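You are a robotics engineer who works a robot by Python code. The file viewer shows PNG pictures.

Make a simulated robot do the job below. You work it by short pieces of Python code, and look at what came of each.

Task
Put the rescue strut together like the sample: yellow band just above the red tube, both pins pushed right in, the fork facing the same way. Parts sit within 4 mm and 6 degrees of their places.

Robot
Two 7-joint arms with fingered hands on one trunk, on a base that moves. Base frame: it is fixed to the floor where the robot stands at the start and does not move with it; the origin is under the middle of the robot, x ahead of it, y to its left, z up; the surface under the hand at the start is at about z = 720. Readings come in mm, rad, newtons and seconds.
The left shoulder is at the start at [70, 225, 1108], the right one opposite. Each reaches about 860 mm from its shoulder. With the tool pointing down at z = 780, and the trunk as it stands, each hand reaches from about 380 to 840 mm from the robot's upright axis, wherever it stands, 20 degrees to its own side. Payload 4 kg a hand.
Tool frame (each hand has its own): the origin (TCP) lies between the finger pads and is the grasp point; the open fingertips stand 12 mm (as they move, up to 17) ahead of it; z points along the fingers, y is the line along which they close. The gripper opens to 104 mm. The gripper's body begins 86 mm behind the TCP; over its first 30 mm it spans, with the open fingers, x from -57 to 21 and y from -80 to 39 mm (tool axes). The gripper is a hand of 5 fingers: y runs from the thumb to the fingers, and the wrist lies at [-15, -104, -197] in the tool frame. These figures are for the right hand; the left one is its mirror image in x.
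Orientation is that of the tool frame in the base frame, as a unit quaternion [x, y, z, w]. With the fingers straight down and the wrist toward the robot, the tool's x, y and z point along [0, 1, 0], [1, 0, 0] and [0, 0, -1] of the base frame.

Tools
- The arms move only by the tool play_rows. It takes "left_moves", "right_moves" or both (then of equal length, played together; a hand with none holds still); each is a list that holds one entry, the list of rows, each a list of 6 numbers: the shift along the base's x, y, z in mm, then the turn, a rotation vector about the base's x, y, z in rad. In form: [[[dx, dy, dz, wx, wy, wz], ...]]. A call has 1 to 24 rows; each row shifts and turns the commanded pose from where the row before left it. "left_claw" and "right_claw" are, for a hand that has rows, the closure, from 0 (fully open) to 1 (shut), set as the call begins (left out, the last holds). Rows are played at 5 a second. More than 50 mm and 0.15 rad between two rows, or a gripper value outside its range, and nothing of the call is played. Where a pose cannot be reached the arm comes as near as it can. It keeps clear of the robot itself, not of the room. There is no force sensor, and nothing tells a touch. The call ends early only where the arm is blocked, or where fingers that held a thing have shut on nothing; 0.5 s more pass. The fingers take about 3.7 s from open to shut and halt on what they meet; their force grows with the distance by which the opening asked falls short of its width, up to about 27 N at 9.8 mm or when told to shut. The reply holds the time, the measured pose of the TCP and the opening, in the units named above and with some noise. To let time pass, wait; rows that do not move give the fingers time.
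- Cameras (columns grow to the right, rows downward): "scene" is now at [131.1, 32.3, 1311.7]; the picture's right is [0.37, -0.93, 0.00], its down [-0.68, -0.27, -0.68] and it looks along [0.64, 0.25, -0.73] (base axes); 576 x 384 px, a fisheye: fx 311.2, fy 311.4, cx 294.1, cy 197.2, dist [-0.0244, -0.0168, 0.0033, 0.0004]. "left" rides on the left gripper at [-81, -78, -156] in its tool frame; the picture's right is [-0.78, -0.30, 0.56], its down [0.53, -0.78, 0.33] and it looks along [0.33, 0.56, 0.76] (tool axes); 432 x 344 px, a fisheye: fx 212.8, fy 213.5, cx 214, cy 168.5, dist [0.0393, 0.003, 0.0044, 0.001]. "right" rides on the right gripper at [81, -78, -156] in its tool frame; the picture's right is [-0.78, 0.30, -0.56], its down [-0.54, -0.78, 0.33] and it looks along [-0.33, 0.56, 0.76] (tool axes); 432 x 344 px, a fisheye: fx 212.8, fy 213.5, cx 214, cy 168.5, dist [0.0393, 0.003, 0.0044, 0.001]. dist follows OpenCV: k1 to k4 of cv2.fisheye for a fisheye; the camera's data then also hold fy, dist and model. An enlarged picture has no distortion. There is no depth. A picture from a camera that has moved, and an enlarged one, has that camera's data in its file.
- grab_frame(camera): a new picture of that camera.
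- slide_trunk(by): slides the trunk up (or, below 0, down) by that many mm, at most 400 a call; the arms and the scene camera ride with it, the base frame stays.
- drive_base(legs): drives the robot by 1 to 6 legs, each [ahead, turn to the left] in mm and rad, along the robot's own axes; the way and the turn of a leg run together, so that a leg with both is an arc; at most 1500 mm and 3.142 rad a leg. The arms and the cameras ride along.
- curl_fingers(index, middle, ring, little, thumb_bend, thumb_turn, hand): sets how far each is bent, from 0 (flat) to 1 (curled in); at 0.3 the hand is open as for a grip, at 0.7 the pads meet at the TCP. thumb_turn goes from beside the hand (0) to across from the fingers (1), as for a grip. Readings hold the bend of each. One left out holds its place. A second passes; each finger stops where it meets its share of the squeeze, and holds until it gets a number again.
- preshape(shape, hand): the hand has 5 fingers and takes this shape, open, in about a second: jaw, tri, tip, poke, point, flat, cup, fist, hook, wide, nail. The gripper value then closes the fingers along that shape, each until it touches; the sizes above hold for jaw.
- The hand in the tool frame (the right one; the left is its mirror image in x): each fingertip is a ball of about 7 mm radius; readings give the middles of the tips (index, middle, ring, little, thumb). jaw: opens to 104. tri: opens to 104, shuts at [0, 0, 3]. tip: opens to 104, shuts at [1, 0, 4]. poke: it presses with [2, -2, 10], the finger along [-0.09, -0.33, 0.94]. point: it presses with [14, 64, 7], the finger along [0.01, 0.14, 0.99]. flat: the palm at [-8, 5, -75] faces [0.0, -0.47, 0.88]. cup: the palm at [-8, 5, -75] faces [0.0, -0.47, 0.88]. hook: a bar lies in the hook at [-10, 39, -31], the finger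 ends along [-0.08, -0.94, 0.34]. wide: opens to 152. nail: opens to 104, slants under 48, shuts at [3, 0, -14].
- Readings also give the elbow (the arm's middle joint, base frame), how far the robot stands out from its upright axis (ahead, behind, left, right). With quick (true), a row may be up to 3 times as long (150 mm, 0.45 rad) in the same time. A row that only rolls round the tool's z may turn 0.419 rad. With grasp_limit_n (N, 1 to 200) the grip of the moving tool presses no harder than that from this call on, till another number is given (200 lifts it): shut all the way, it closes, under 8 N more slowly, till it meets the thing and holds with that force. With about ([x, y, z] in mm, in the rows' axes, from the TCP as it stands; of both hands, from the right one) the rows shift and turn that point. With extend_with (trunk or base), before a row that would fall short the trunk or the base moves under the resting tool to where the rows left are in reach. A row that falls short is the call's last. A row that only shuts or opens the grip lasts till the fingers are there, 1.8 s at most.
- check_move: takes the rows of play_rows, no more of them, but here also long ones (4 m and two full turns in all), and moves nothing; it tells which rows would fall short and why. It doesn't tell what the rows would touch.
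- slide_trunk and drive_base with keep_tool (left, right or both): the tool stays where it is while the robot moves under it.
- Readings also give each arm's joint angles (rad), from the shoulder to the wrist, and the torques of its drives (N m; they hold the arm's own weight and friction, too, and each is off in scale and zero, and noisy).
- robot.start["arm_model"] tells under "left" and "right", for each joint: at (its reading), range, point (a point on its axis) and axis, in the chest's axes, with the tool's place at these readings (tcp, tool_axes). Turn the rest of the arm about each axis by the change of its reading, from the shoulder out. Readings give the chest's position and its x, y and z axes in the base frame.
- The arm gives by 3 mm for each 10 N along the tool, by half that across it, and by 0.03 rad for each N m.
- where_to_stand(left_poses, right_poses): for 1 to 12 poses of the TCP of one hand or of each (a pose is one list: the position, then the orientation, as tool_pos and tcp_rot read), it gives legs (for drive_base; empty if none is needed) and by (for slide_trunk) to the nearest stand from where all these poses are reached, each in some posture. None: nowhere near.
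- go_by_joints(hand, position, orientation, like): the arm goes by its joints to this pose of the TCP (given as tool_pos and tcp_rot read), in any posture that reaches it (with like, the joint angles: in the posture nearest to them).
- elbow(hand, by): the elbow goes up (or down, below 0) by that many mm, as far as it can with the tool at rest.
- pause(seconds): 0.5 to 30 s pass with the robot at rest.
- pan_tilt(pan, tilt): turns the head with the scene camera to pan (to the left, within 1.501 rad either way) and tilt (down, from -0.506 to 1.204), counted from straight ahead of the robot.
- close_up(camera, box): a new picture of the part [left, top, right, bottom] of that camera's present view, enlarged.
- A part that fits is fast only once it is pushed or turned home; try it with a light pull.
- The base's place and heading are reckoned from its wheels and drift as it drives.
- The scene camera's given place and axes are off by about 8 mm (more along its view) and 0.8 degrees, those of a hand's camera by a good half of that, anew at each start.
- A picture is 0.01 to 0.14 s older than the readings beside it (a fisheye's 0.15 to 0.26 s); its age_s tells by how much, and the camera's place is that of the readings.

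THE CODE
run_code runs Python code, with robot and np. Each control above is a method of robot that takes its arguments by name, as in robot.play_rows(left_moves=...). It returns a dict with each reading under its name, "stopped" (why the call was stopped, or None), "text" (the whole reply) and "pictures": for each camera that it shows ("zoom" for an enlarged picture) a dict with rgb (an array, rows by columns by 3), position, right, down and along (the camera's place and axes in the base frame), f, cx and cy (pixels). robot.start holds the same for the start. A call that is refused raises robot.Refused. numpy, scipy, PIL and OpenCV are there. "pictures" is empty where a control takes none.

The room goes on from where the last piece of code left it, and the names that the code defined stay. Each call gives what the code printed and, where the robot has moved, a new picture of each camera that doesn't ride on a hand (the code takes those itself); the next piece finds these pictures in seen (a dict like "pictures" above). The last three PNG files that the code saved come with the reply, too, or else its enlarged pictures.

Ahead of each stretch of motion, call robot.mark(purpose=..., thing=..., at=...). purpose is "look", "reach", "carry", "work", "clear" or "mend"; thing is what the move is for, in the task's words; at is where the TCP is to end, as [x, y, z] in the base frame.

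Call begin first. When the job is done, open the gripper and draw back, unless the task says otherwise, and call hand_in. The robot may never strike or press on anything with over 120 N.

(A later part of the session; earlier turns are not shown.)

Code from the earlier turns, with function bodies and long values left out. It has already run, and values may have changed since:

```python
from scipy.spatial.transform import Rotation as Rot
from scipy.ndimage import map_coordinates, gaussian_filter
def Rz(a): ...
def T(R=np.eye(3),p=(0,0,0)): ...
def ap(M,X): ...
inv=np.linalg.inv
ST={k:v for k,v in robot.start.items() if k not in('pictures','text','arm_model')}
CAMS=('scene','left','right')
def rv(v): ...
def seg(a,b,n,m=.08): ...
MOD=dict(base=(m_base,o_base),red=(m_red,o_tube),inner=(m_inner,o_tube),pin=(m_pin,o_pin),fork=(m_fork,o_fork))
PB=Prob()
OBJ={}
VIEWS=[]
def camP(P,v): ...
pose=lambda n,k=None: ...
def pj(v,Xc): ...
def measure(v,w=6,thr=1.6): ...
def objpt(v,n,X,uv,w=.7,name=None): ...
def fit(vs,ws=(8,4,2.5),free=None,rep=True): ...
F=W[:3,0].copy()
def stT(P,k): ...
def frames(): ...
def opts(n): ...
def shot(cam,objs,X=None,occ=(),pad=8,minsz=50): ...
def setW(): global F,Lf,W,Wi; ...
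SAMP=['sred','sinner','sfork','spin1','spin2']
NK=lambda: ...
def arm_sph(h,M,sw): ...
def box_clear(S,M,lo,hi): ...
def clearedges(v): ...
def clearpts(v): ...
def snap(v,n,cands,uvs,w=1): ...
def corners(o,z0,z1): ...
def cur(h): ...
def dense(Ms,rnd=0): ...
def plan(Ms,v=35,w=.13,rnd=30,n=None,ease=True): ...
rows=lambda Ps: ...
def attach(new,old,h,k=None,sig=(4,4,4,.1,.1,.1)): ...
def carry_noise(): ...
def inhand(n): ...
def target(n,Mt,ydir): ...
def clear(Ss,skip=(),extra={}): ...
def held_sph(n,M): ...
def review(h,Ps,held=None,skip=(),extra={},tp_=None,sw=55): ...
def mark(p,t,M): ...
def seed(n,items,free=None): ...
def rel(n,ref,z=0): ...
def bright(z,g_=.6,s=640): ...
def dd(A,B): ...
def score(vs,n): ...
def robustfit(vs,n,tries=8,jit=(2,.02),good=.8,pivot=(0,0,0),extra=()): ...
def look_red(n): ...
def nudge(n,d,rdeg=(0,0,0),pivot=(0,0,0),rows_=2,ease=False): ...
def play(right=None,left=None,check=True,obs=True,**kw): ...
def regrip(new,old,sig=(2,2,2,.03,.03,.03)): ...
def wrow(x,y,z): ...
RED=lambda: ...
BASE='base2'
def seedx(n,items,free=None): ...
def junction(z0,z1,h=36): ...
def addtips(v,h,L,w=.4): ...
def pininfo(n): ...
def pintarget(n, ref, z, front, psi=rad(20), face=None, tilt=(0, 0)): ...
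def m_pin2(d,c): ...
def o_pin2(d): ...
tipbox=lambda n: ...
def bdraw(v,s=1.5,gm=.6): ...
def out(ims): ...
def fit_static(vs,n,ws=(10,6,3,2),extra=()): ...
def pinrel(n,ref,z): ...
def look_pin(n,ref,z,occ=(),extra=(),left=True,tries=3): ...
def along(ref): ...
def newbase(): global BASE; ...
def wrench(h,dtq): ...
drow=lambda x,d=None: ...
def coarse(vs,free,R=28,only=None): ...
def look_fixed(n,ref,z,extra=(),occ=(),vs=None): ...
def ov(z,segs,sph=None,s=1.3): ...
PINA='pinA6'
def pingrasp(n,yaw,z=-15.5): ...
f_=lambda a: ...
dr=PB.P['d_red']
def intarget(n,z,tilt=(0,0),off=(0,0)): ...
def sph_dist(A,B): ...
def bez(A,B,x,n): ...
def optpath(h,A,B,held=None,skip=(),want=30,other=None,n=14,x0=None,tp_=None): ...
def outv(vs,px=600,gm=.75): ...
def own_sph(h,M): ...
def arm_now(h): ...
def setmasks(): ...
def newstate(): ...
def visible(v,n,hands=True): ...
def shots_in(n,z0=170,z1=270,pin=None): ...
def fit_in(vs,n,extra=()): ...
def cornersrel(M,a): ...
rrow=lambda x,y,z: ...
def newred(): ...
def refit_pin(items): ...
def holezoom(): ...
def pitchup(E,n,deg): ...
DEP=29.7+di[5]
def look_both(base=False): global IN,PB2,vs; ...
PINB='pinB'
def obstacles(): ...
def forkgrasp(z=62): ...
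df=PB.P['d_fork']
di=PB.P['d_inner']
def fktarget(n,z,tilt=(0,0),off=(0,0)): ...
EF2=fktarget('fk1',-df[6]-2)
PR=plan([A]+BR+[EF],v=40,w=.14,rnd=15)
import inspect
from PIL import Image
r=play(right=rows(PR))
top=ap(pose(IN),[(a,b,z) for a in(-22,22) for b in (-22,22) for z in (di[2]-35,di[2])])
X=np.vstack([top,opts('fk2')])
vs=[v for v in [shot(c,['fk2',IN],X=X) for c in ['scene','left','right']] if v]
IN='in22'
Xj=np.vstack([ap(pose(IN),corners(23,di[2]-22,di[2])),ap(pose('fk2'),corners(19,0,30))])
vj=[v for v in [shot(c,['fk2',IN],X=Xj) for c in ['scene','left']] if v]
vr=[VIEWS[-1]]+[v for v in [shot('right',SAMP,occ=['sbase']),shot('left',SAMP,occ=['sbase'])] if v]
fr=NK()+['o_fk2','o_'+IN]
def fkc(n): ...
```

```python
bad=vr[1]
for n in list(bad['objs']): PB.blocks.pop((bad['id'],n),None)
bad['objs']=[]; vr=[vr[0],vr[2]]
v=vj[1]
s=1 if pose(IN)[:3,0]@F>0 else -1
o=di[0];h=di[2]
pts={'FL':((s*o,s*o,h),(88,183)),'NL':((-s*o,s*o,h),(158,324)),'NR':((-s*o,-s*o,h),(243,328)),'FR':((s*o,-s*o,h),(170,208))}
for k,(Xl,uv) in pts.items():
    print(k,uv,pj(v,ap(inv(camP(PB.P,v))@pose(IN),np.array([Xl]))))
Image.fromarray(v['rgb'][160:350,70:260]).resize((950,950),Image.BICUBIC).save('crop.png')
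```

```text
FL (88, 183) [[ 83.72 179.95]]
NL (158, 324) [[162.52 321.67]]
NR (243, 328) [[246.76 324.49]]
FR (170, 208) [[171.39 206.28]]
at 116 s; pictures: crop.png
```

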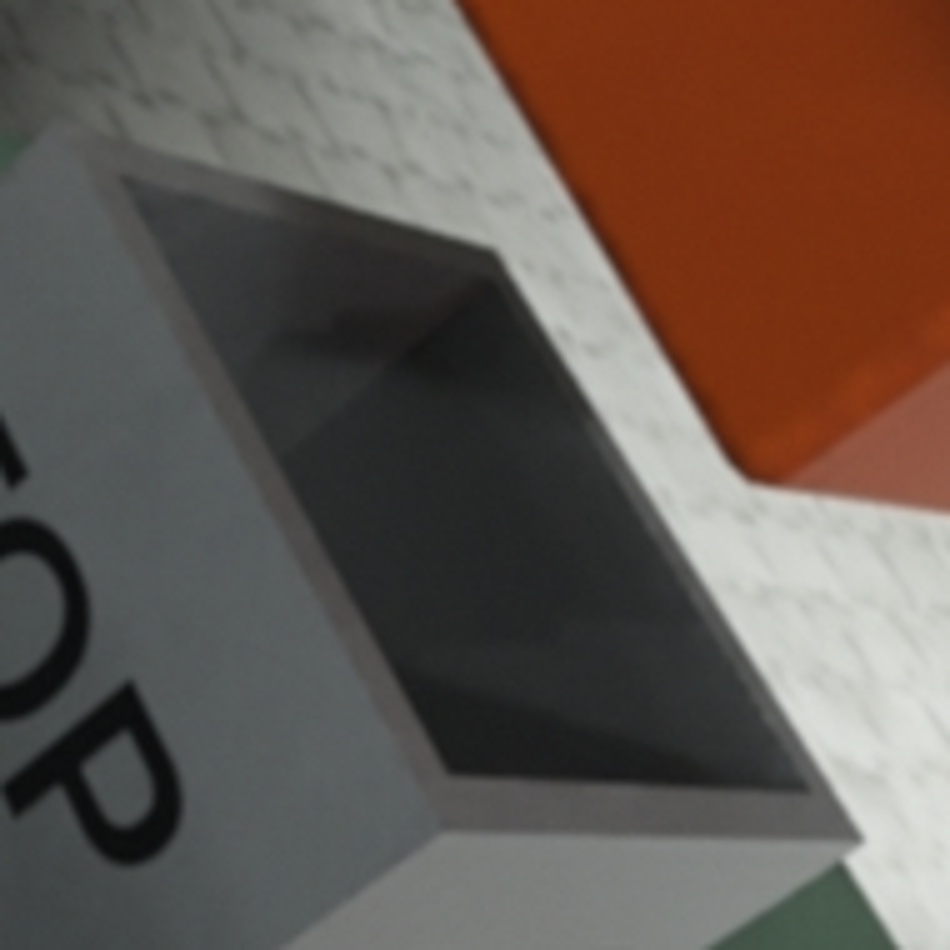

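```python
i_=di[1]
items=[((s*o,s*o,h),(81.9,183.5)),((-s*o,s*o,h),(157.5,325.5)),((-s*o,-s*o,h),(242.3,327.5)),((s*o,-s*o,h),(168.5,209.1)),((s*i_,s*i_,h),(93.5,194.7)),((-s*i_,s*i_,h),(159.3,313.9)),((-s*i_,-s*i_,h),(232.5,317.9))]
for v_ in (vs[1],vj[1]): PB.blocks.pop((v_['id'],IN),None)
for Xl,uv in items: objpt(v,IN,np.array(Xl,float),uv,w=1)
PB.solve(fr,it=8)
print([np.round(b[1](PB.P),1).tolist() for k_,b in PB.blocks.items() if k_[1]=='pt' and k_[0]==v['id']])
clearpts(v)
fit(vs+vj+vr,(3,2,2),free=fr)
fkc('fk2'); rel(IN,'red',dr[2]-DEP)
print([PB.P[f].round(3) for f in fr])
fit(vs+vj+vr,(3,2,2),free=fr+['d_fork'])
print(PB.P['d_fork'],df)
fkc('fk2'); rel(IN,'red',dr[2]-DEP)
outv(vs); out([bdraw(v_,900/v_['rgb'].shape[0]) for v_ in vj])
```

```text
[[-1.2, -1.0], [0.9, -0.8], [1.3, -0.5], [0.5, -0.6], [-0.6, -1.3], [0.2, -0.5], [0.2, -0.6]]
290 scene [('fk2', 107, 0.46), ('in22', 59, 0.12)]
291 left [('fk2', 58, 0.43), ('in22', 62, 0.16)]
292 right [('fk2', 86, 0.48), ('in22', 70, 0.13)]
293 scene [('fk2', 77, 0.56), ('in22', 59, 0.2)]
294 left [('fk2', 27, 0.67), ('in22', 64, 0.19)]
295 scene [('base139', 84, 0.28), ('red', 70, 0.25), ('in22', 101, 0.31)]
297 left [('sred', 59, 0.21), ('sinner', 67, 0.39), ('sfork', 58, 0.46), ('spin1', 73, 0.29), ('spin2', 71, 0.3)]
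fk2 in in22 pos [ 0.64  1.23 19.25] rot deg [-2.9  -1.61  0.09]
corners NL,NR,FL,FR [[-17.0, 18.8, 17.9], [-17.0, -16.4, 19.6], [18.2, 18.9, 18.8], [18.3, -16.3, 20.6]]
in22 in red pos [-0.35  0.41 -1.26] rot deg [ 0.22  0.24 -0.07]
[array([-0.55,  0.06,  0.08, -0.  ,  0.  , -0.  ]), array([ 1.67, -0.1 ,  0.09, -0.  , -0.  , -0.  ]), array([-1.72, -0.68, -0.47, -0.  , -0.  , -0.  ]), array([ 1.37, -0.31, -0.82,  0.  ,  0.02, -0.  ]), array([ 0.1 ,  0.16, -0.13,  0.  ,  0.  ,  0.  ])]
290 scene [('fk2', 106, 0.31), ('in22', 59, 0.09)]
291 left [('fk2', 58, 0.4), ('in22', 63, 0.19)]
292 right [('fk2', 85, 0.44), ('in22', 70, 0.13)]
293 scene [('fk2', 77, 0.39), ('in22', 59, 0.14)]
294 left [('fk2', 27, 0.68), ('in22', 64, 0.17)]
295 scene [('base139', 84, 0.27), ('red', 70, 0.24), ('in22', 101, 0.3)]
297 left [('sred', 59, 0.22), ('sinner', 67, 0.36), ('sfork', 58, 0.34), ('spin1', 73, 0.29), ('spin2', 71, 0.3)]
[23.9  35.58 29.06 69.28 40.86 28.03 29.63 17.7 ] [23.9  35.58 29.06 69.28 40.86 28.03 29.63 17.7 ]
fk2 in in22 pos [ 0.67  1.24 19.25] rot deg [-2.91 -1.63  0.06]
corners NL,NR,FL,FR [[-17.0, 18.9, 17.9], [-17.0, -16.5, 19.6], [18.4, 18.9, 18.9], [18.4, -16.4, 20.7]]
in22 in red pos [-0.31  0.45 -1.26] rot deg [ 0.24  0.24 -0.08]
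at 116 s; pictures: o046.png, o047.png
```

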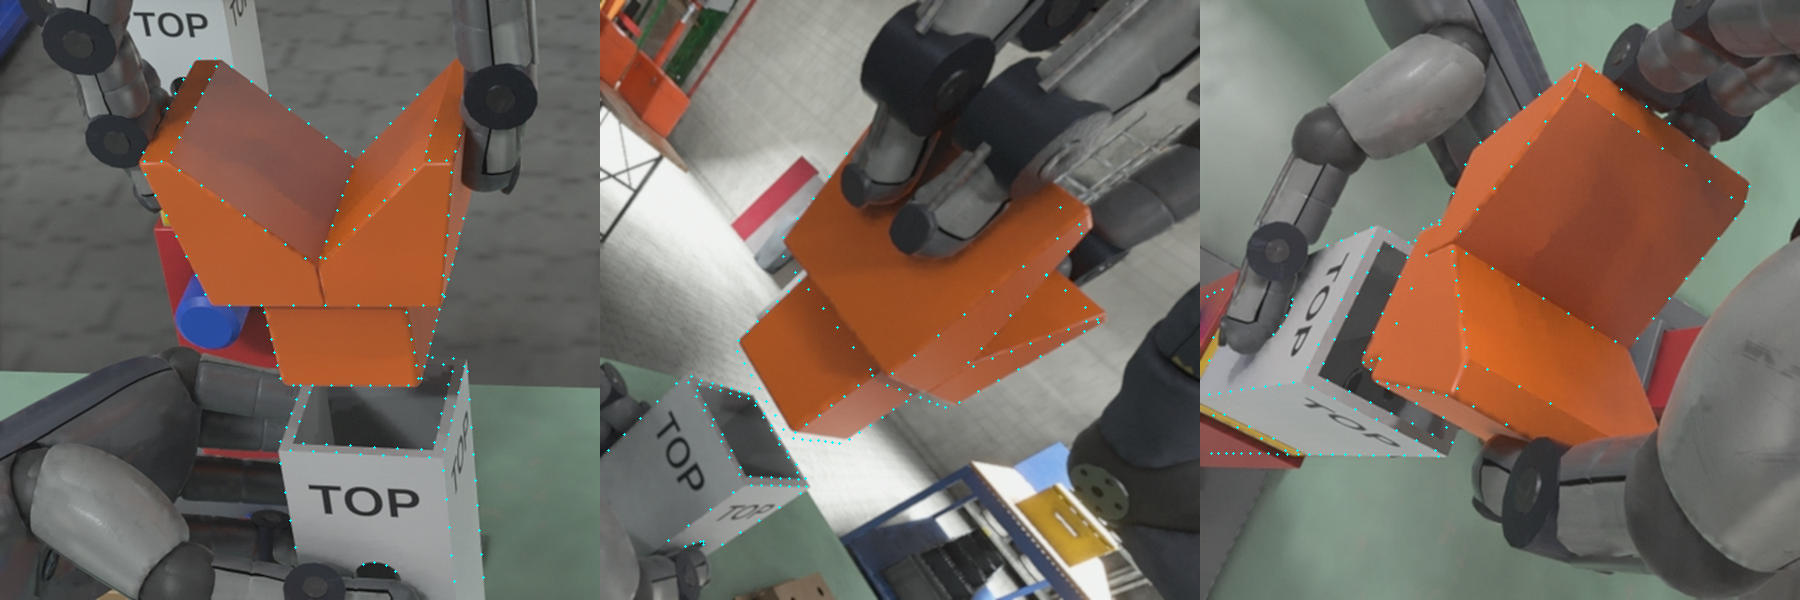

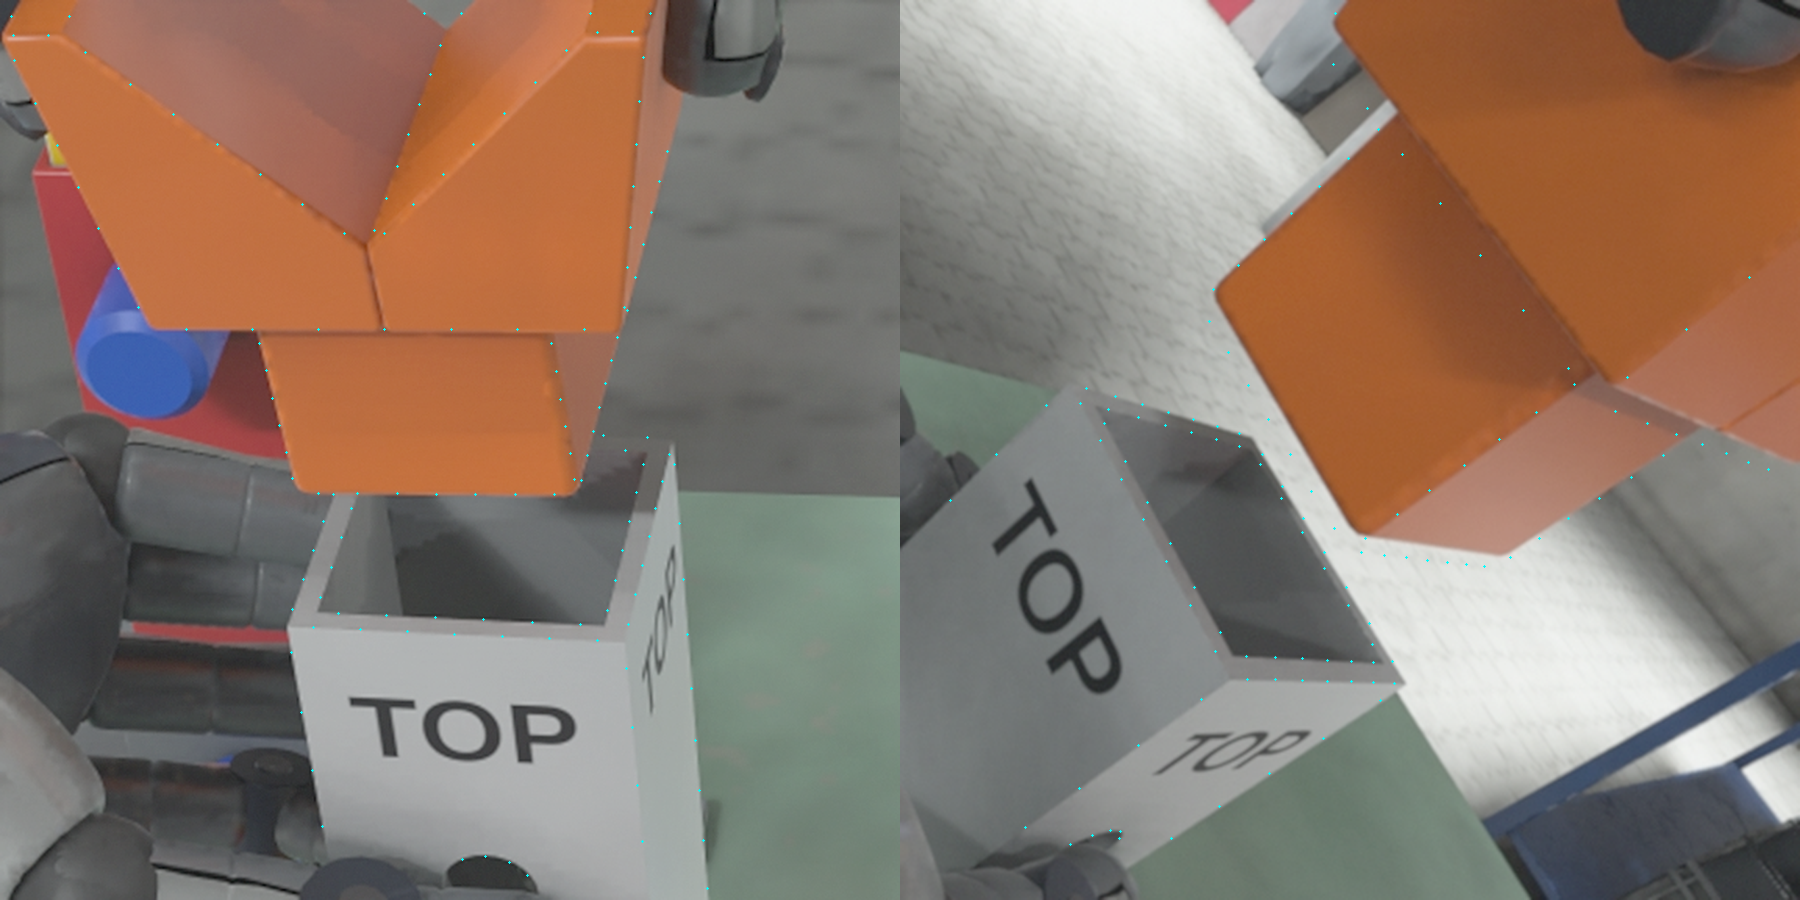

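```python
regrip('in23',IN,(2,2,2,.02,.02,.02))
for v_ in vs+vj+vr:
    if IN in v_['objs']:
        PB.blocks.pop((v_['id'],IN),None); v_['objs']=['in23' if n==IN else n for n in v_['objs']]
IN='in23'
fr=NK()+['o_fk2','o_'+IN]
for v_ in vs+vj+vr: measure(v_,2)
coarse([vs[1],vj[1]],fr,only=['fk2'])
PB.solve(fr,it=6)
fit(vs+vj+vr,(4,3,2,2),free=fr)
fkc('fk2'); rel(IN,'red',dr[2]-DEP)
print([PB.P[f].round(3).tolist() for f in fr])
outv(vs); out([bdraw(v_,900/v_['rgb'].shape[0]) for v_ in vj]); outv(vr)
```

```text
290 scene [('fk2', 106, 0.3), ('in23', 59, 0.09)]
291 left [('fk2', 58, 0.4), ('in23', 62, 0.17)]
292 right [('fk2', 85, 0.44), ('in23', 70, 0.11)]
293 scene [('fk2', 77, 0.38), ('in23', 59, 0.15)]
294 left [('fk2', 25, 0.62), ('in23', 63, 0.13)]
295 scene [('base139', 84, 0.25), ('red', 70, 0.24), ('in23', 101, 0.3)]
297 left [('sred', 59, 0.22), ('sinner', 67, 0.35), ('sfork', 58, 0.35), ('spin1', 73, 0.28), ('spin2', 71, 0.31)]
fk2 in in23 pos [ 0.68  1.25 19.24] rot deg [-2.94 -1.57  0.06]
corners NL,NR,FL,FR [[-17.0, 18.9, 17.8], [-17.0, -16.5, 19.7], [18.4, 19.0, 18.8], [18.4, -16.4, 20.6]]
in23 in red pos [-0.11  0.58 -1.24] rot deg [ 0.28  0.19 -0.07]
[[-0.291, 0.205, -0.173, 0.0, 0.0, -0.001], [1.606, -0.094, 0.02, -0.001, -0.004, -0.002], [-1.744, -0.796, -0.58, -0.002, -0.001, -0.0], [1.33, -0.267, -0.726, 0.003, 0.023, -0.003], [0.035, 0.138, -0.228, 0.0, 0.001, 0.001]]
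at 116 s; pictures: o048.png, o049.png, o050.png
```

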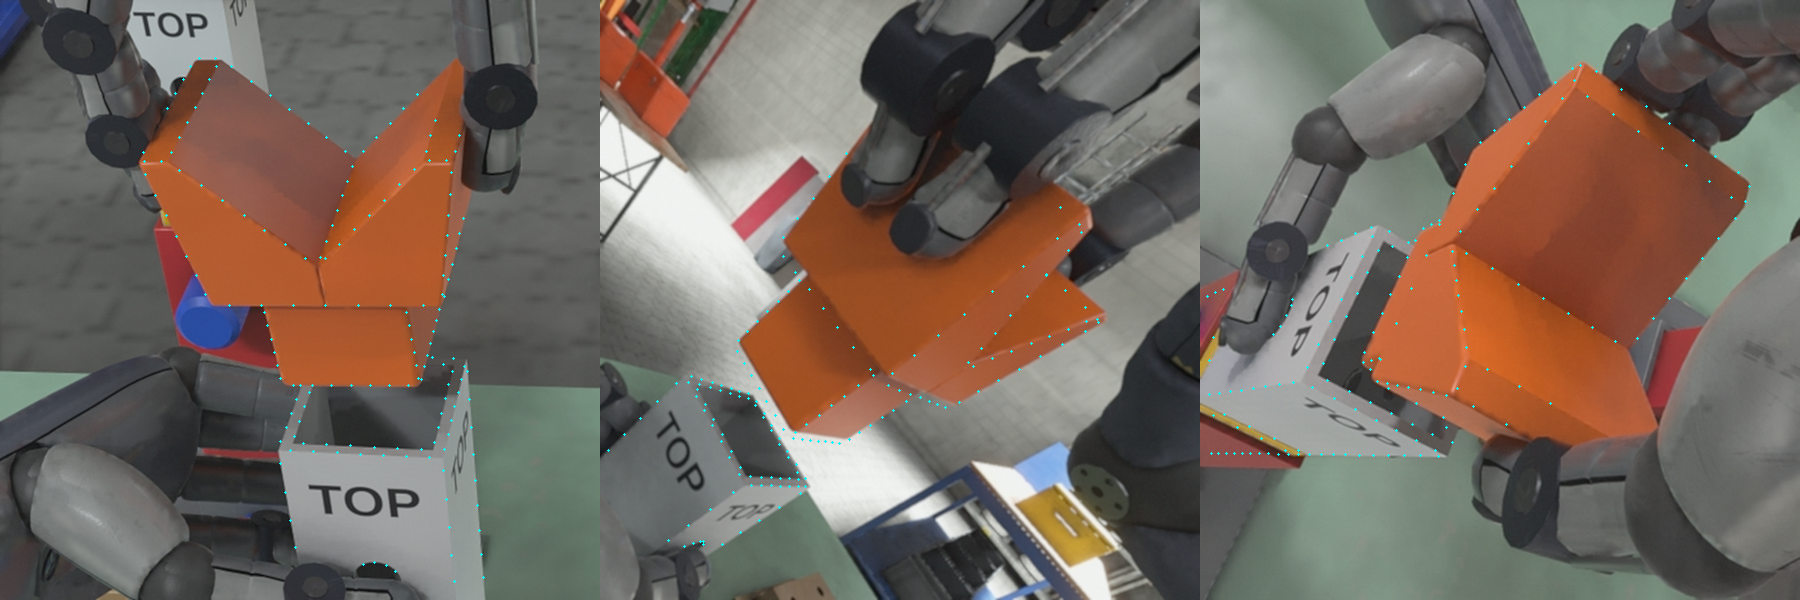

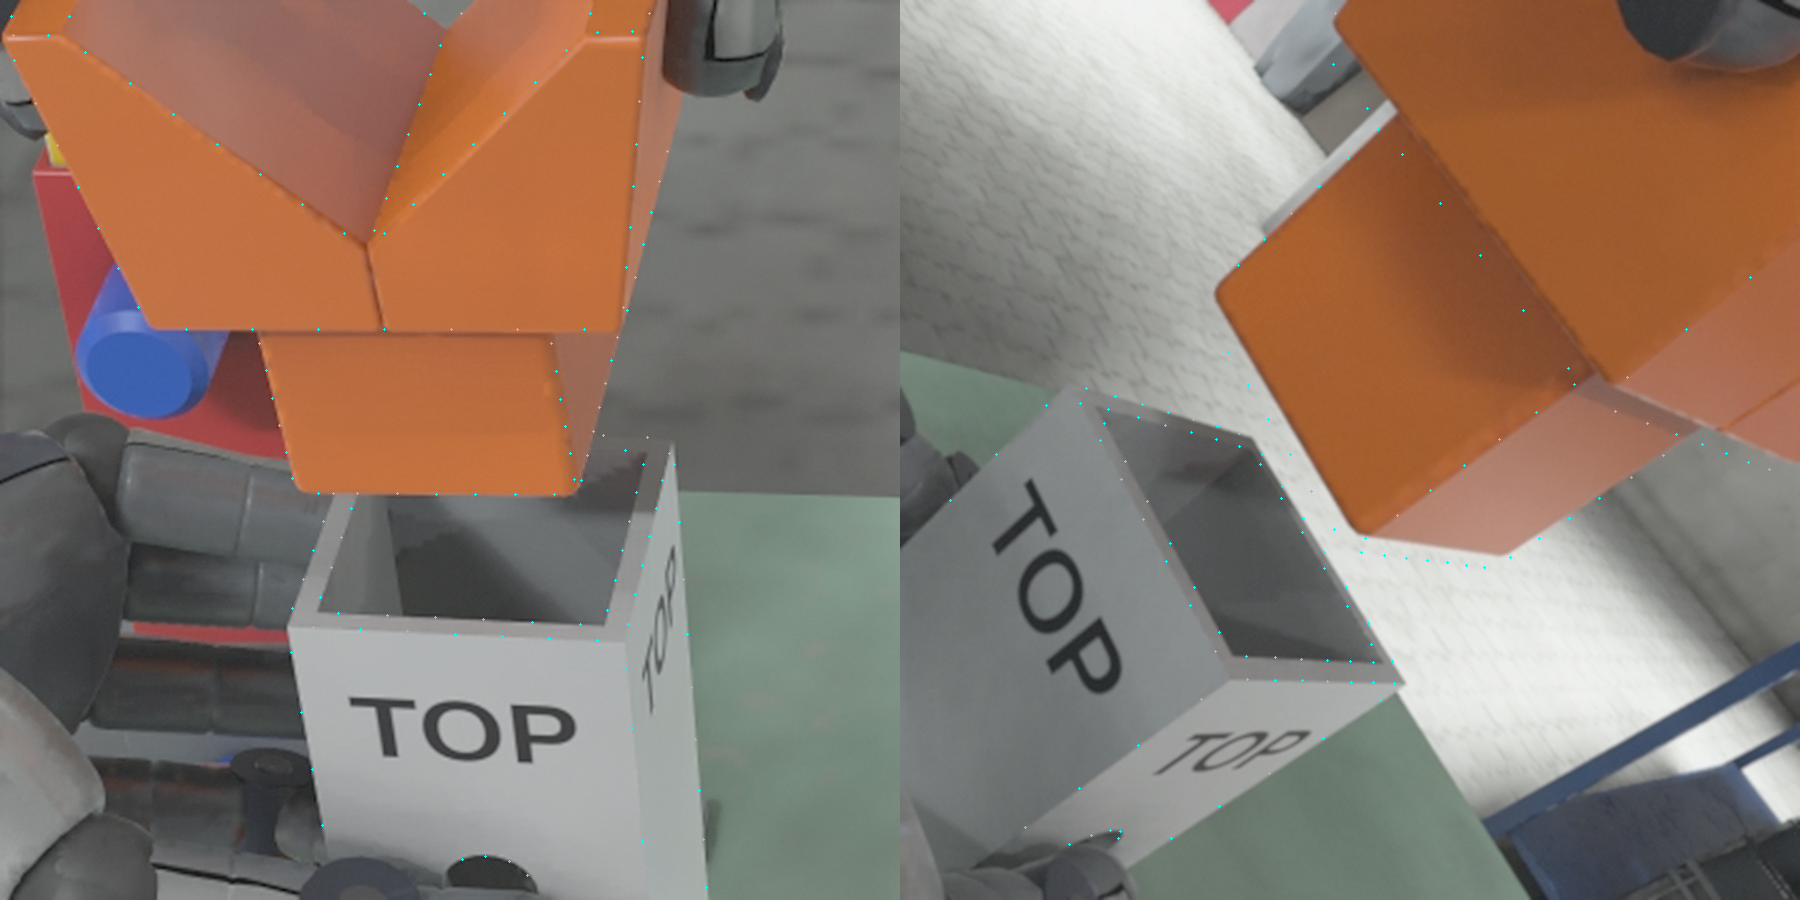

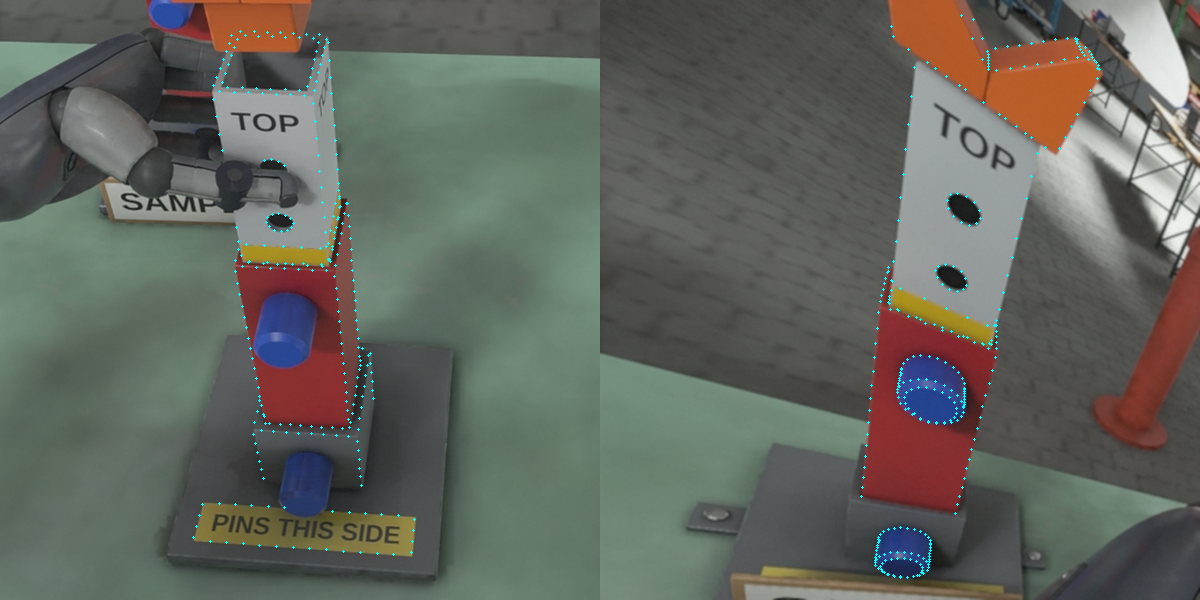

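```python
from scipy.optimize import least_squares
def edges(v,typ,A,dims,w,idx,Sfull):
    S=Sfull[idx];uv=pj(v,ap(A,S[:,:3]));uv2=pj(v,ap(A,S[:,:3]+.3*S[:,3:6]));tg=uv2-uv;tg/=np.linalg.norm(tg,axis=1)[:,None];nr=np.c_[-tg[:,1],tg[:,0]]
    ts=np.arange(-w-2,w+2.01,.5)
    Q=uv[:,None,None,:]+ts[None,:,None,None]*nr[:,None,None,:]+np.array([-1.5,0,1.5])[None,None,:,None]*tg[:,None,None,:]
    I=np.stack([map_coordinates(v['sm'][...,c],[Q[...,1],Q[...,0]],order=1,mode='nearest').mean(2) for c in range(3)],-1)
    G=np.zeros(I.shape[:2]);G[:,1:-1]=np.linalg.norm(I[:,2:]-I[:,:-2],axis=2)
    pk=np.zeros_like(G,bool);pk[:,4:-4]=(G[:,4:-4]>=G[:,3:-5])&(G[:,4:-4]>G[:,5:-3])&(G[:,4:-4]>1.6)
    sc=np.where(pk,np.sqrt(G)*np.exp(-.5*(ts/(w*.7))**2),0);j=sc.argmax(1);i=np.arange(len(j));ok=sc[i,j]>0;j=np.clip(j,1,len(ts)-2)
    den=G[i,j-1]-2*G[i,j]+G[i,j+1];t=ts[j]+.25*(G[i,j-1]-G[i,j+1])/np.where(den==0,-1,den)
    return idx[ok],(uv+t[:,None]*nr)[ok],nr[ok]
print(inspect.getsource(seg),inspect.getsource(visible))
def relsolve(views,fk,ws=(14,10,6,4,2.5,2),scale=True,show=True):
    cams=sorted({v['cam'] for v in views});M0=inv(pose(IN))@pose(fk);top=T(np.eye(3),[0,0,di[2]])
    A0={v['id']:inv(camP(PB.P,v))@pose(IN) for v in views}
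    vis={(v['id'],n):visible(v,n)[0] for v in views for n in (fk,IN)}
    SS={n:MOD[OBJ[n]['typ']][0](PB.P['d_'+OBJ[n]['typ']],np.array([100.,0,0])) for n in (fk,IN)}
    X6=lambda x:T(rv(x[3:]),x[:3])
    def AA(x,v,n):
        c=cams.index(v['cam']);A=A0[v['id']]@top@X6(x[7+6*c:13+6*c])@inv(top)
        return A if n==IN else A@M0@X6(x[:6])@np.diag([1+x[6]]*3+[1])
    x=np.zeros(7+6*len(cams))
    for w in ws:
        ms={(v['id'],n):edges(v,None,AA(x,v,n),None,w if n==fk else min(w,2.5),vis[v['id'],n],SS[n]) for v in views for n in (fk,IN)}
        def parts(x): return [((pj(v,ap(AA(x,v,n),SS[n][ms[v['id'],n][0],:3]))-ms[v['id'],n][1])*ms[v['id'],n][2]).sum(1) for v in views for n in (fk,IN)]
        x=least_squares(lambda x:np.concatenate(parts(x)+[[x[6]*(10 if scale else 1e5)]]),x,loss='soft_l1',f_scale=max(.5,w/5),x_scale=np.r_[[1,1,1,.01,.01,.01,.01],[1,1,1,.01,.01,.01]*len(cams)]).x
    s=1 if pose(IN)[:3,0]@F>0 else -1
    M=T(Rz(0 if s>0 else np.pi))@inv(top)@M0@X6(x[:6]);a=np.arctan2(M[1,0],M[0,0]);M=M@T(Rz(-np.round(a/(np.pi/2))*np.pi/2))
    if show: print(cams,'pos',M[:3,3],'rot',np.degrees(Rot.from_matrix(M[:3,:3]).as_rotvec()),'scale %.4f'%(1+x[6]),[(len(r),round(float(np.median(abs(r))),2)) for r in parts(x)],'cam',(x[7:].reshape(-1,6)*[1,1,1,57,57,57]).round(1).tolist())
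    return M
allv=vs+vj
for c in CAMS: relsolve([v for v in allv if v['cam']==c],'fk2',scale=False)
relsolve(allv,'fk2',scale=False)
relsolve(allv,'fk2');
for c in CAMS: relsolve([v for v in allv if v['cam']!=c],'fk2')
```

```text
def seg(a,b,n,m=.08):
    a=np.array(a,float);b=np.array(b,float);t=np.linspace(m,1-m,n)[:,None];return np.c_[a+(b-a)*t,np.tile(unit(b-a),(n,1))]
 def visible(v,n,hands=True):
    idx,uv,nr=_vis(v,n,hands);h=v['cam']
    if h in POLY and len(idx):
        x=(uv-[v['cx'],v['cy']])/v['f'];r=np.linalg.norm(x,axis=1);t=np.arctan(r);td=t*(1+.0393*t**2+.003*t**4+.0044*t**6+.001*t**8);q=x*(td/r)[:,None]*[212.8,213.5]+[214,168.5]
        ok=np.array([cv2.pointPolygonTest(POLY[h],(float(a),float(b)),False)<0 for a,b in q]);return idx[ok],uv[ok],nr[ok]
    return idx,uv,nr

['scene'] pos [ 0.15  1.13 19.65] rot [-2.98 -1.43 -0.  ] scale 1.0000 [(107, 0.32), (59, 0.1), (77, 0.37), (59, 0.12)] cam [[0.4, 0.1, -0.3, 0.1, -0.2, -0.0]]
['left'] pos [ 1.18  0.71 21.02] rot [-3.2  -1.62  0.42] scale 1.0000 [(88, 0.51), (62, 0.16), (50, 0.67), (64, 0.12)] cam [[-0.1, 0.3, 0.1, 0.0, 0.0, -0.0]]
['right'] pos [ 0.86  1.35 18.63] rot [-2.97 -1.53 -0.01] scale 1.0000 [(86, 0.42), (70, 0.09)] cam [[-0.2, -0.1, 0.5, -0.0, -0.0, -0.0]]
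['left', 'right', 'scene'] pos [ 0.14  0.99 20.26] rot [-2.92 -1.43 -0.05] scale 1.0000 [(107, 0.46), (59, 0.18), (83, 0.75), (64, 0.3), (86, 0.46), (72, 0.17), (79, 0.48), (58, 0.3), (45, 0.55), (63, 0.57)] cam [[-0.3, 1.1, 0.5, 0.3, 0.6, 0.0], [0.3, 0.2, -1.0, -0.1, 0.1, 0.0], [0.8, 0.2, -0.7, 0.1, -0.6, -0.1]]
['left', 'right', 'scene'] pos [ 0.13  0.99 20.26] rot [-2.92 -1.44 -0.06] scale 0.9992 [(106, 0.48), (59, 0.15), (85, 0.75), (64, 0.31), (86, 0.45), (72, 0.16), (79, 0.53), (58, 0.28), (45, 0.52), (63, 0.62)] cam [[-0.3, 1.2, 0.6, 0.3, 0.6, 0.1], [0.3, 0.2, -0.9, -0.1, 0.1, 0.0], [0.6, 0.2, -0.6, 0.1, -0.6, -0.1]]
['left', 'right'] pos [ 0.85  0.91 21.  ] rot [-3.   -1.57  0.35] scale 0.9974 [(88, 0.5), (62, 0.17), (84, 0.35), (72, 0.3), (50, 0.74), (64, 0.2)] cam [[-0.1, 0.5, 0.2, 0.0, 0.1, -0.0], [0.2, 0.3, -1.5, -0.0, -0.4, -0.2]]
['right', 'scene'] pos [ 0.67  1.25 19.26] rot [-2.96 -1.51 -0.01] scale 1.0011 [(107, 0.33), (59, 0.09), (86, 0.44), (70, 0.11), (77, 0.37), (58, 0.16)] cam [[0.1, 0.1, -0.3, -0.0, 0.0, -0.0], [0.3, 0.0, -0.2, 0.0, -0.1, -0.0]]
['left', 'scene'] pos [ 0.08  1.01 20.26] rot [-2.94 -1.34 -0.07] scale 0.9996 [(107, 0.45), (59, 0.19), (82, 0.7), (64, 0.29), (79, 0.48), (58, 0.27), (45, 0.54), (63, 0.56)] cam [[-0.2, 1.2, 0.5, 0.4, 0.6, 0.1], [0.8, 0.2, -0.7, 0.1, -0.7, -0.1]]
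at 116 s; pictures: none, as the robot has not moved
```

```python
FK='fk2';cnt=[2]
def look_fork(ws=(8,5,3,2,2),sigf=(.7,.7,.7,.02,.02,.02),detail=True):
    global FK,IN,vs,vj,vr
    cnt[0]+=1;n='fk%d'%cnt[0];regrip(n,FK,sigf);FK=n
    n='in%d'%(21+cnt[0]);regrip(n,IN,(.7,.7,.5,.01,.01,.01));IN=n
    X=np.vstack([ap(pose(IN),corners(22,di[2]-35,di[2])),opts(FK)])
    vs=[v for v in [shot(c,[FK,IN],X=X) for c in ['scene','left','right']] if v]
    Xj=ap(pose(IN),corners(24,di[2]-18,di[2]+22))
    vj=[v for v in [shot(c,[FK,IN],X=Xj) for c in ['scene','left']] if v]
    vr=[v for v in [shot('scene',[BASE,'red',IN],occ=[PINA,PINB,FK]),shot('left',SAMP,occ=['sbase'])] if v]
    fr=NK()+['o_'+FK,'o_'+IN]
    coarse(vs+vj+vr,fr)
    fit(vs+vj+vr,ws,free=fr)
    M=fkc(FK); rel(IN,'red',dr[2]-DEP)
    if detail:
        for c in CAMS: relsolve([v for v in vs+vj if v['cam']==c],FK,ws=(6,4,2.5,2),scale=False)
    outv(vs); out([bdraw(v_,900/v_['rgb'].shape[0]) for v_ in vj]);return M
TQ0=np.array(ST['right_joint torques']);TL0=np.array(ST['left_joint torques'])
A=cur('right');E=fktarget(FK,2.0,(-3,-3),(0.7,-0.4));print(dd(A,E))
play(right=rows(plan([A,E],n=3,ease=False)));carry_noise()
print(wrench('right',np.array(ST['right_joint torques'])-TQ0))
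M=look_fork((5,3,2,2))
```

```text
[ -1.57  -1.38 -17.32  -0.17  -1.42  -0.03]
right W [-10.15  -5.13 381.95] open 56.1 q [ 1.59  0.21 -0.98  1.52  1.59 -1.55 -0.17] elbow [-102. -342.  412.] tq [15.8, -0.97, 7.52, 0.11, 0.35, 0.98, 0.13] chest z 1110.7
[ 1.47  1.28  2.12 -0.54  0.34  0.2 ]
298 scene [('fk3', 102, 0.41), ('in24', 54, 0.31)]
299 left [('fk3', 85, 0.49), ('in24', 48, 0.15)]
300 right [('fk3', 85, 0.47), ('in24', 59, 0.17)]
301 scene [('fk3', 92, 0.58), ('in24', 55, 0.38)]
302 left [('fk3', 40, 0.87), ('in24', 46, 0.28)]
303 scene [('base139', 84, 0.31), ('red', 75, 0.19), ('in24', 93, 0.29)]
304 left [('sred', 55, 0.23), ('sinner', 67, 0.33), ('sfork', 58, 0.29), ('spin1', 73, 0.31), ('spin2', 72, 0.31)]
fk3 in in24 pos [ 1.47 -0.05  0.83] rot deg [-2.91 -3.05 -0.27]
corners NL,NR,FL,FR [[-16.1, 17.7, -1.0], [-16.3, -17.7, 0.8], [19.3, 17.6, 0.9], [19.0, -17.8, 2.7]]
in24 in red pos [-0.28  0.23 -1.1 ] rot deg [ 0.25  0.18 -0.05]
['scene'] pos [1.48 0.06 0.43] rot [-3.06 -2.63 -0.24] scale 1.0000 [(105, 0.39), (54, 0.25), (88, 0.38), (54, 0.24)] cam [[-0.1, -0.1, 0.3, 0.2, -0.4, -0.0]]
['left'] pos [1.61 0.01 1.17] rot [-2.89 -2.95 -0.2 ] scale 1.0000 [(92, 0.46), (49, 0.1), (46, 0.46), (46, 0.11)] cam [[0.0, -0.3, -0.2, 0.1, -0.0, 0.1]]
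['right'] pos [ 1.77 -0.06  0.3 ] rot [-2.98 -3.43 -0.2 ] scale 1.0000 [(87, 0.43), (58, 0.11)] cam [[-0.2, -0.1, 0.5, -0.1, 0.2, -0.0]]
at 117 s; pictures: scene, o051.png, o052.png
```

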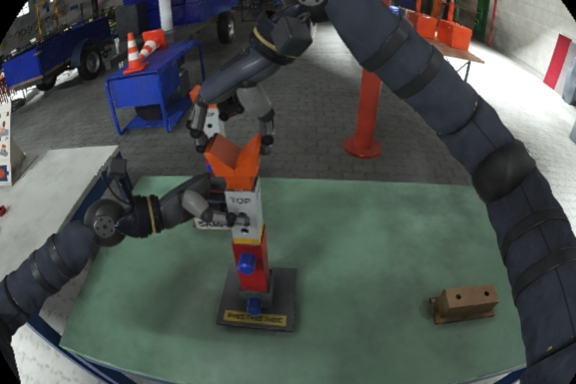

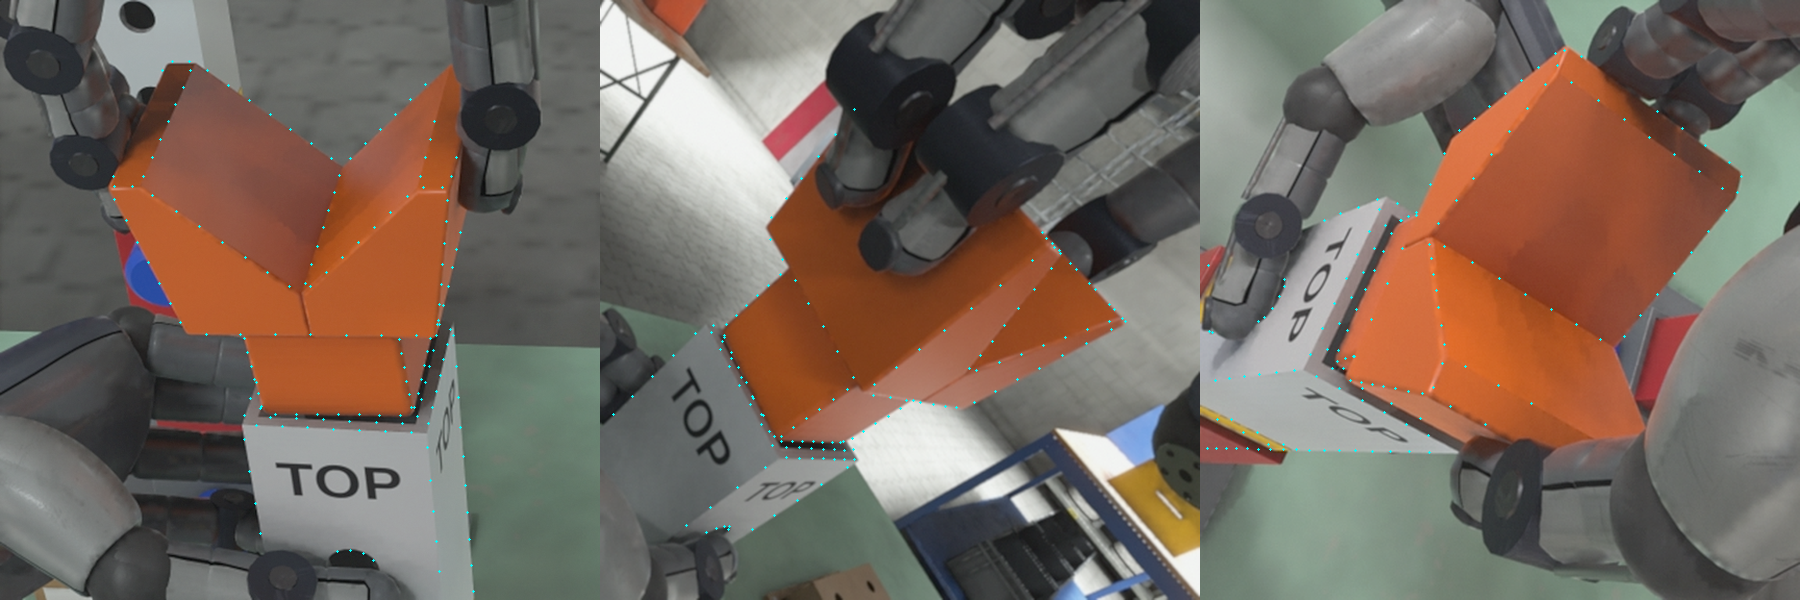

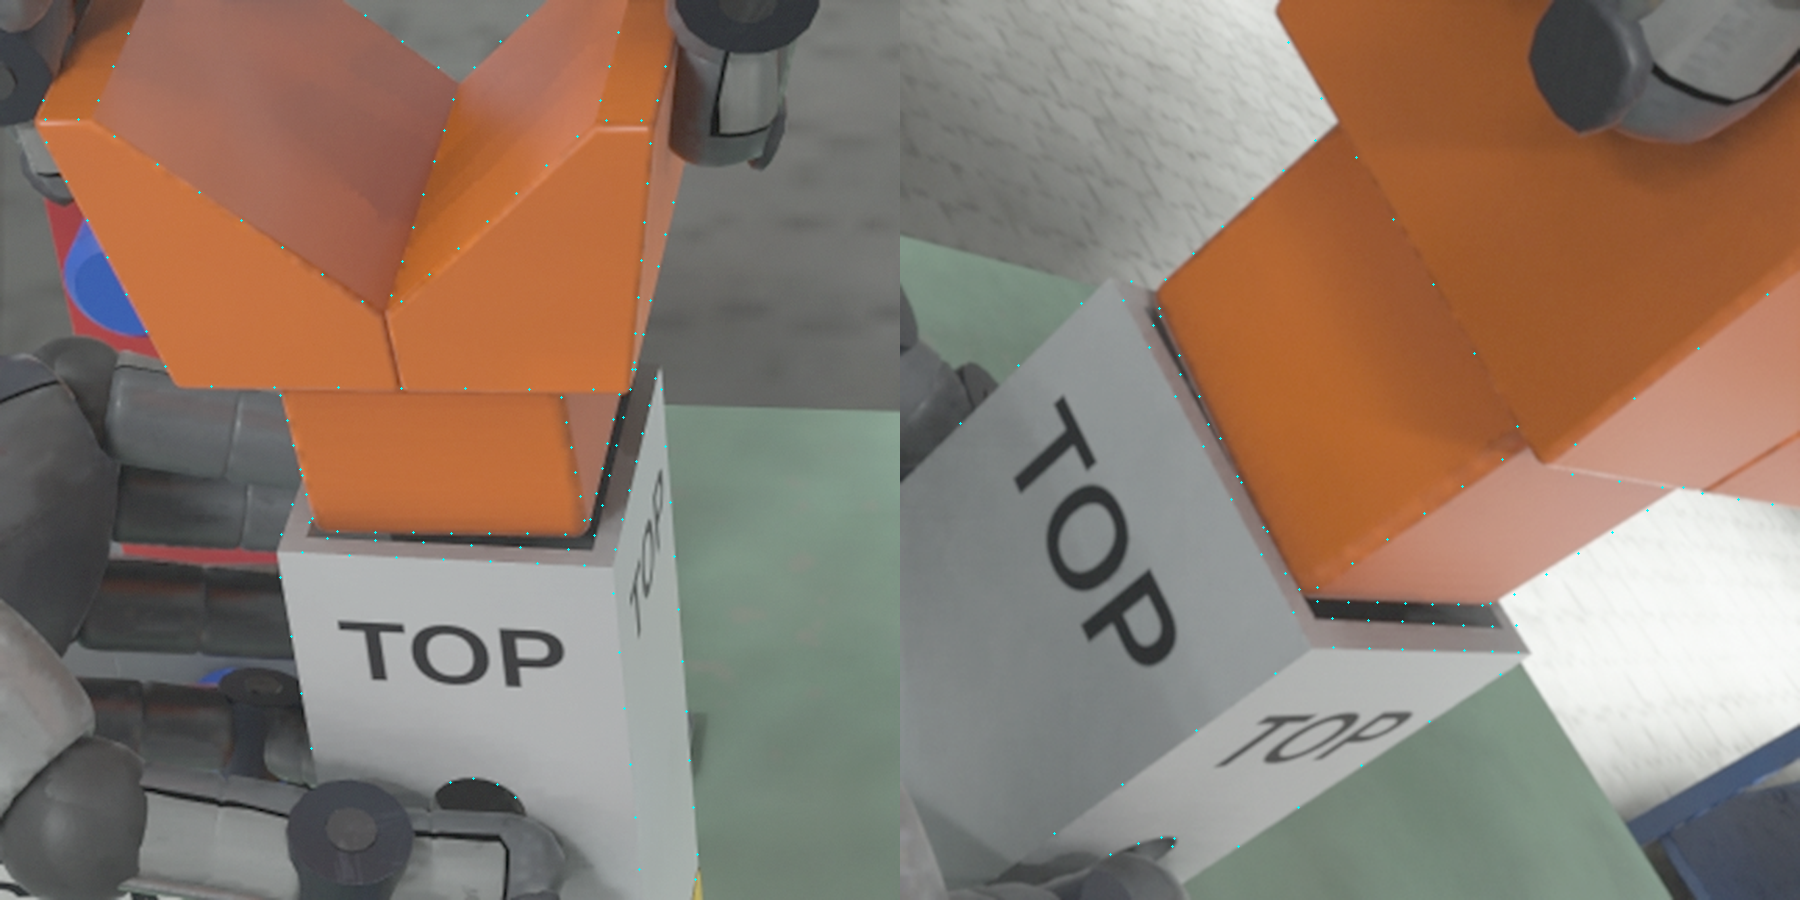

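```python
TQ0=np.array(ST['right_joint torques']);TL0=np.array(ST['left_joint torques'])
play(right=[rrow(-2.4,0.3,-0.3),rrow(-0.4,0.2,-2.2),rrow(0,0,-3.5)]);carry_noise()
print(wrench('right',np.array(ST['right_joint torques'])-TQ0))
M=look_fork((5,3,2,2))
```

```text
right W [-13.29  -4.34 377.05] open 56.3 q [ 1.58  0.22 -0.99  1.54  1.59 -1.55 -0.16] elbow [-101. -347.  403.] tq [14.96, -0.83, 7.2, 0.33, 0.2, 1.11, 0.11] chest z 1110.7
[-1.06 -0.86 -2.68  0.54 -0.39 -0.16]
305 scene [('fk4', 90, 0.43), ('in25', 49, 0.26)]
306 left [('fk4', 63, 0.42), ('in25', 49, 0.11)]
307 right [('fk4', 77, 0.52), ('in25', 53, 0.16)]
308 scene [('fk4', 80, 0.46), ('in25', 50, 0.23)]
309 left [('fk4', 26, 0.47), ('in25', 47, 0.13)]
310 scene [('base139', 84, 0.26), ('red', 73, 0.18), ('in25', 88, 0.18)]
311 left [('sred', 57, 0.21), ('sinner', 67, 0.32), ('sfork', 55, 0.37), ('spin1', 73, 0.35), ('spin2', 71, 0.3)]
fk4 in in25 pos [-0.6  -0.08 -4.51] rot deg [-2.85 -3.65 -0.36]
corners NL,NR,FL,FR [[-18.1, 17.7, -6.5], [-18.4, -17.7, -4.8], [17.2, 17.5, -4.3], [16.9, -17.8, -2.5]]
in25 in red pos [-0.17  0.61 -1.29] rot deg [ 0.29  0.14 -0.09]
['scene'] pos [-0.84 -0.02 -4.5 ] rot [-2.86 -3.2  -0.17] scale 1.0000 [(97, 0.46), (49, 0.27), (85, 0.48), (50, 0.21)] cam [[0.2, 0.0, 0.0, 0.1, -0.4, -0.0]]
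['left'] pos [-0.28 -0.35 -4.44] rot [-2.95 -3.77 -0.24] scale 1.0000 [(72, 0.6), (49, 0.11), (35, 0.32), (47, 0.13)] cam [[0.0, -0.0, -0.0, 0.1, -0.0, 0.0]]
['right'] pos [-0.46  0.28 -4.93] rot [-2.66 -3.47  0.13] scale 1.0000 [(77, 0.51), (53, 0.16)] cam [[-0.1, -0.1, 0.2, 0.0, -0.0, -0.1]]
at 118 s; pictures: scene, o053.png, o054.png
```

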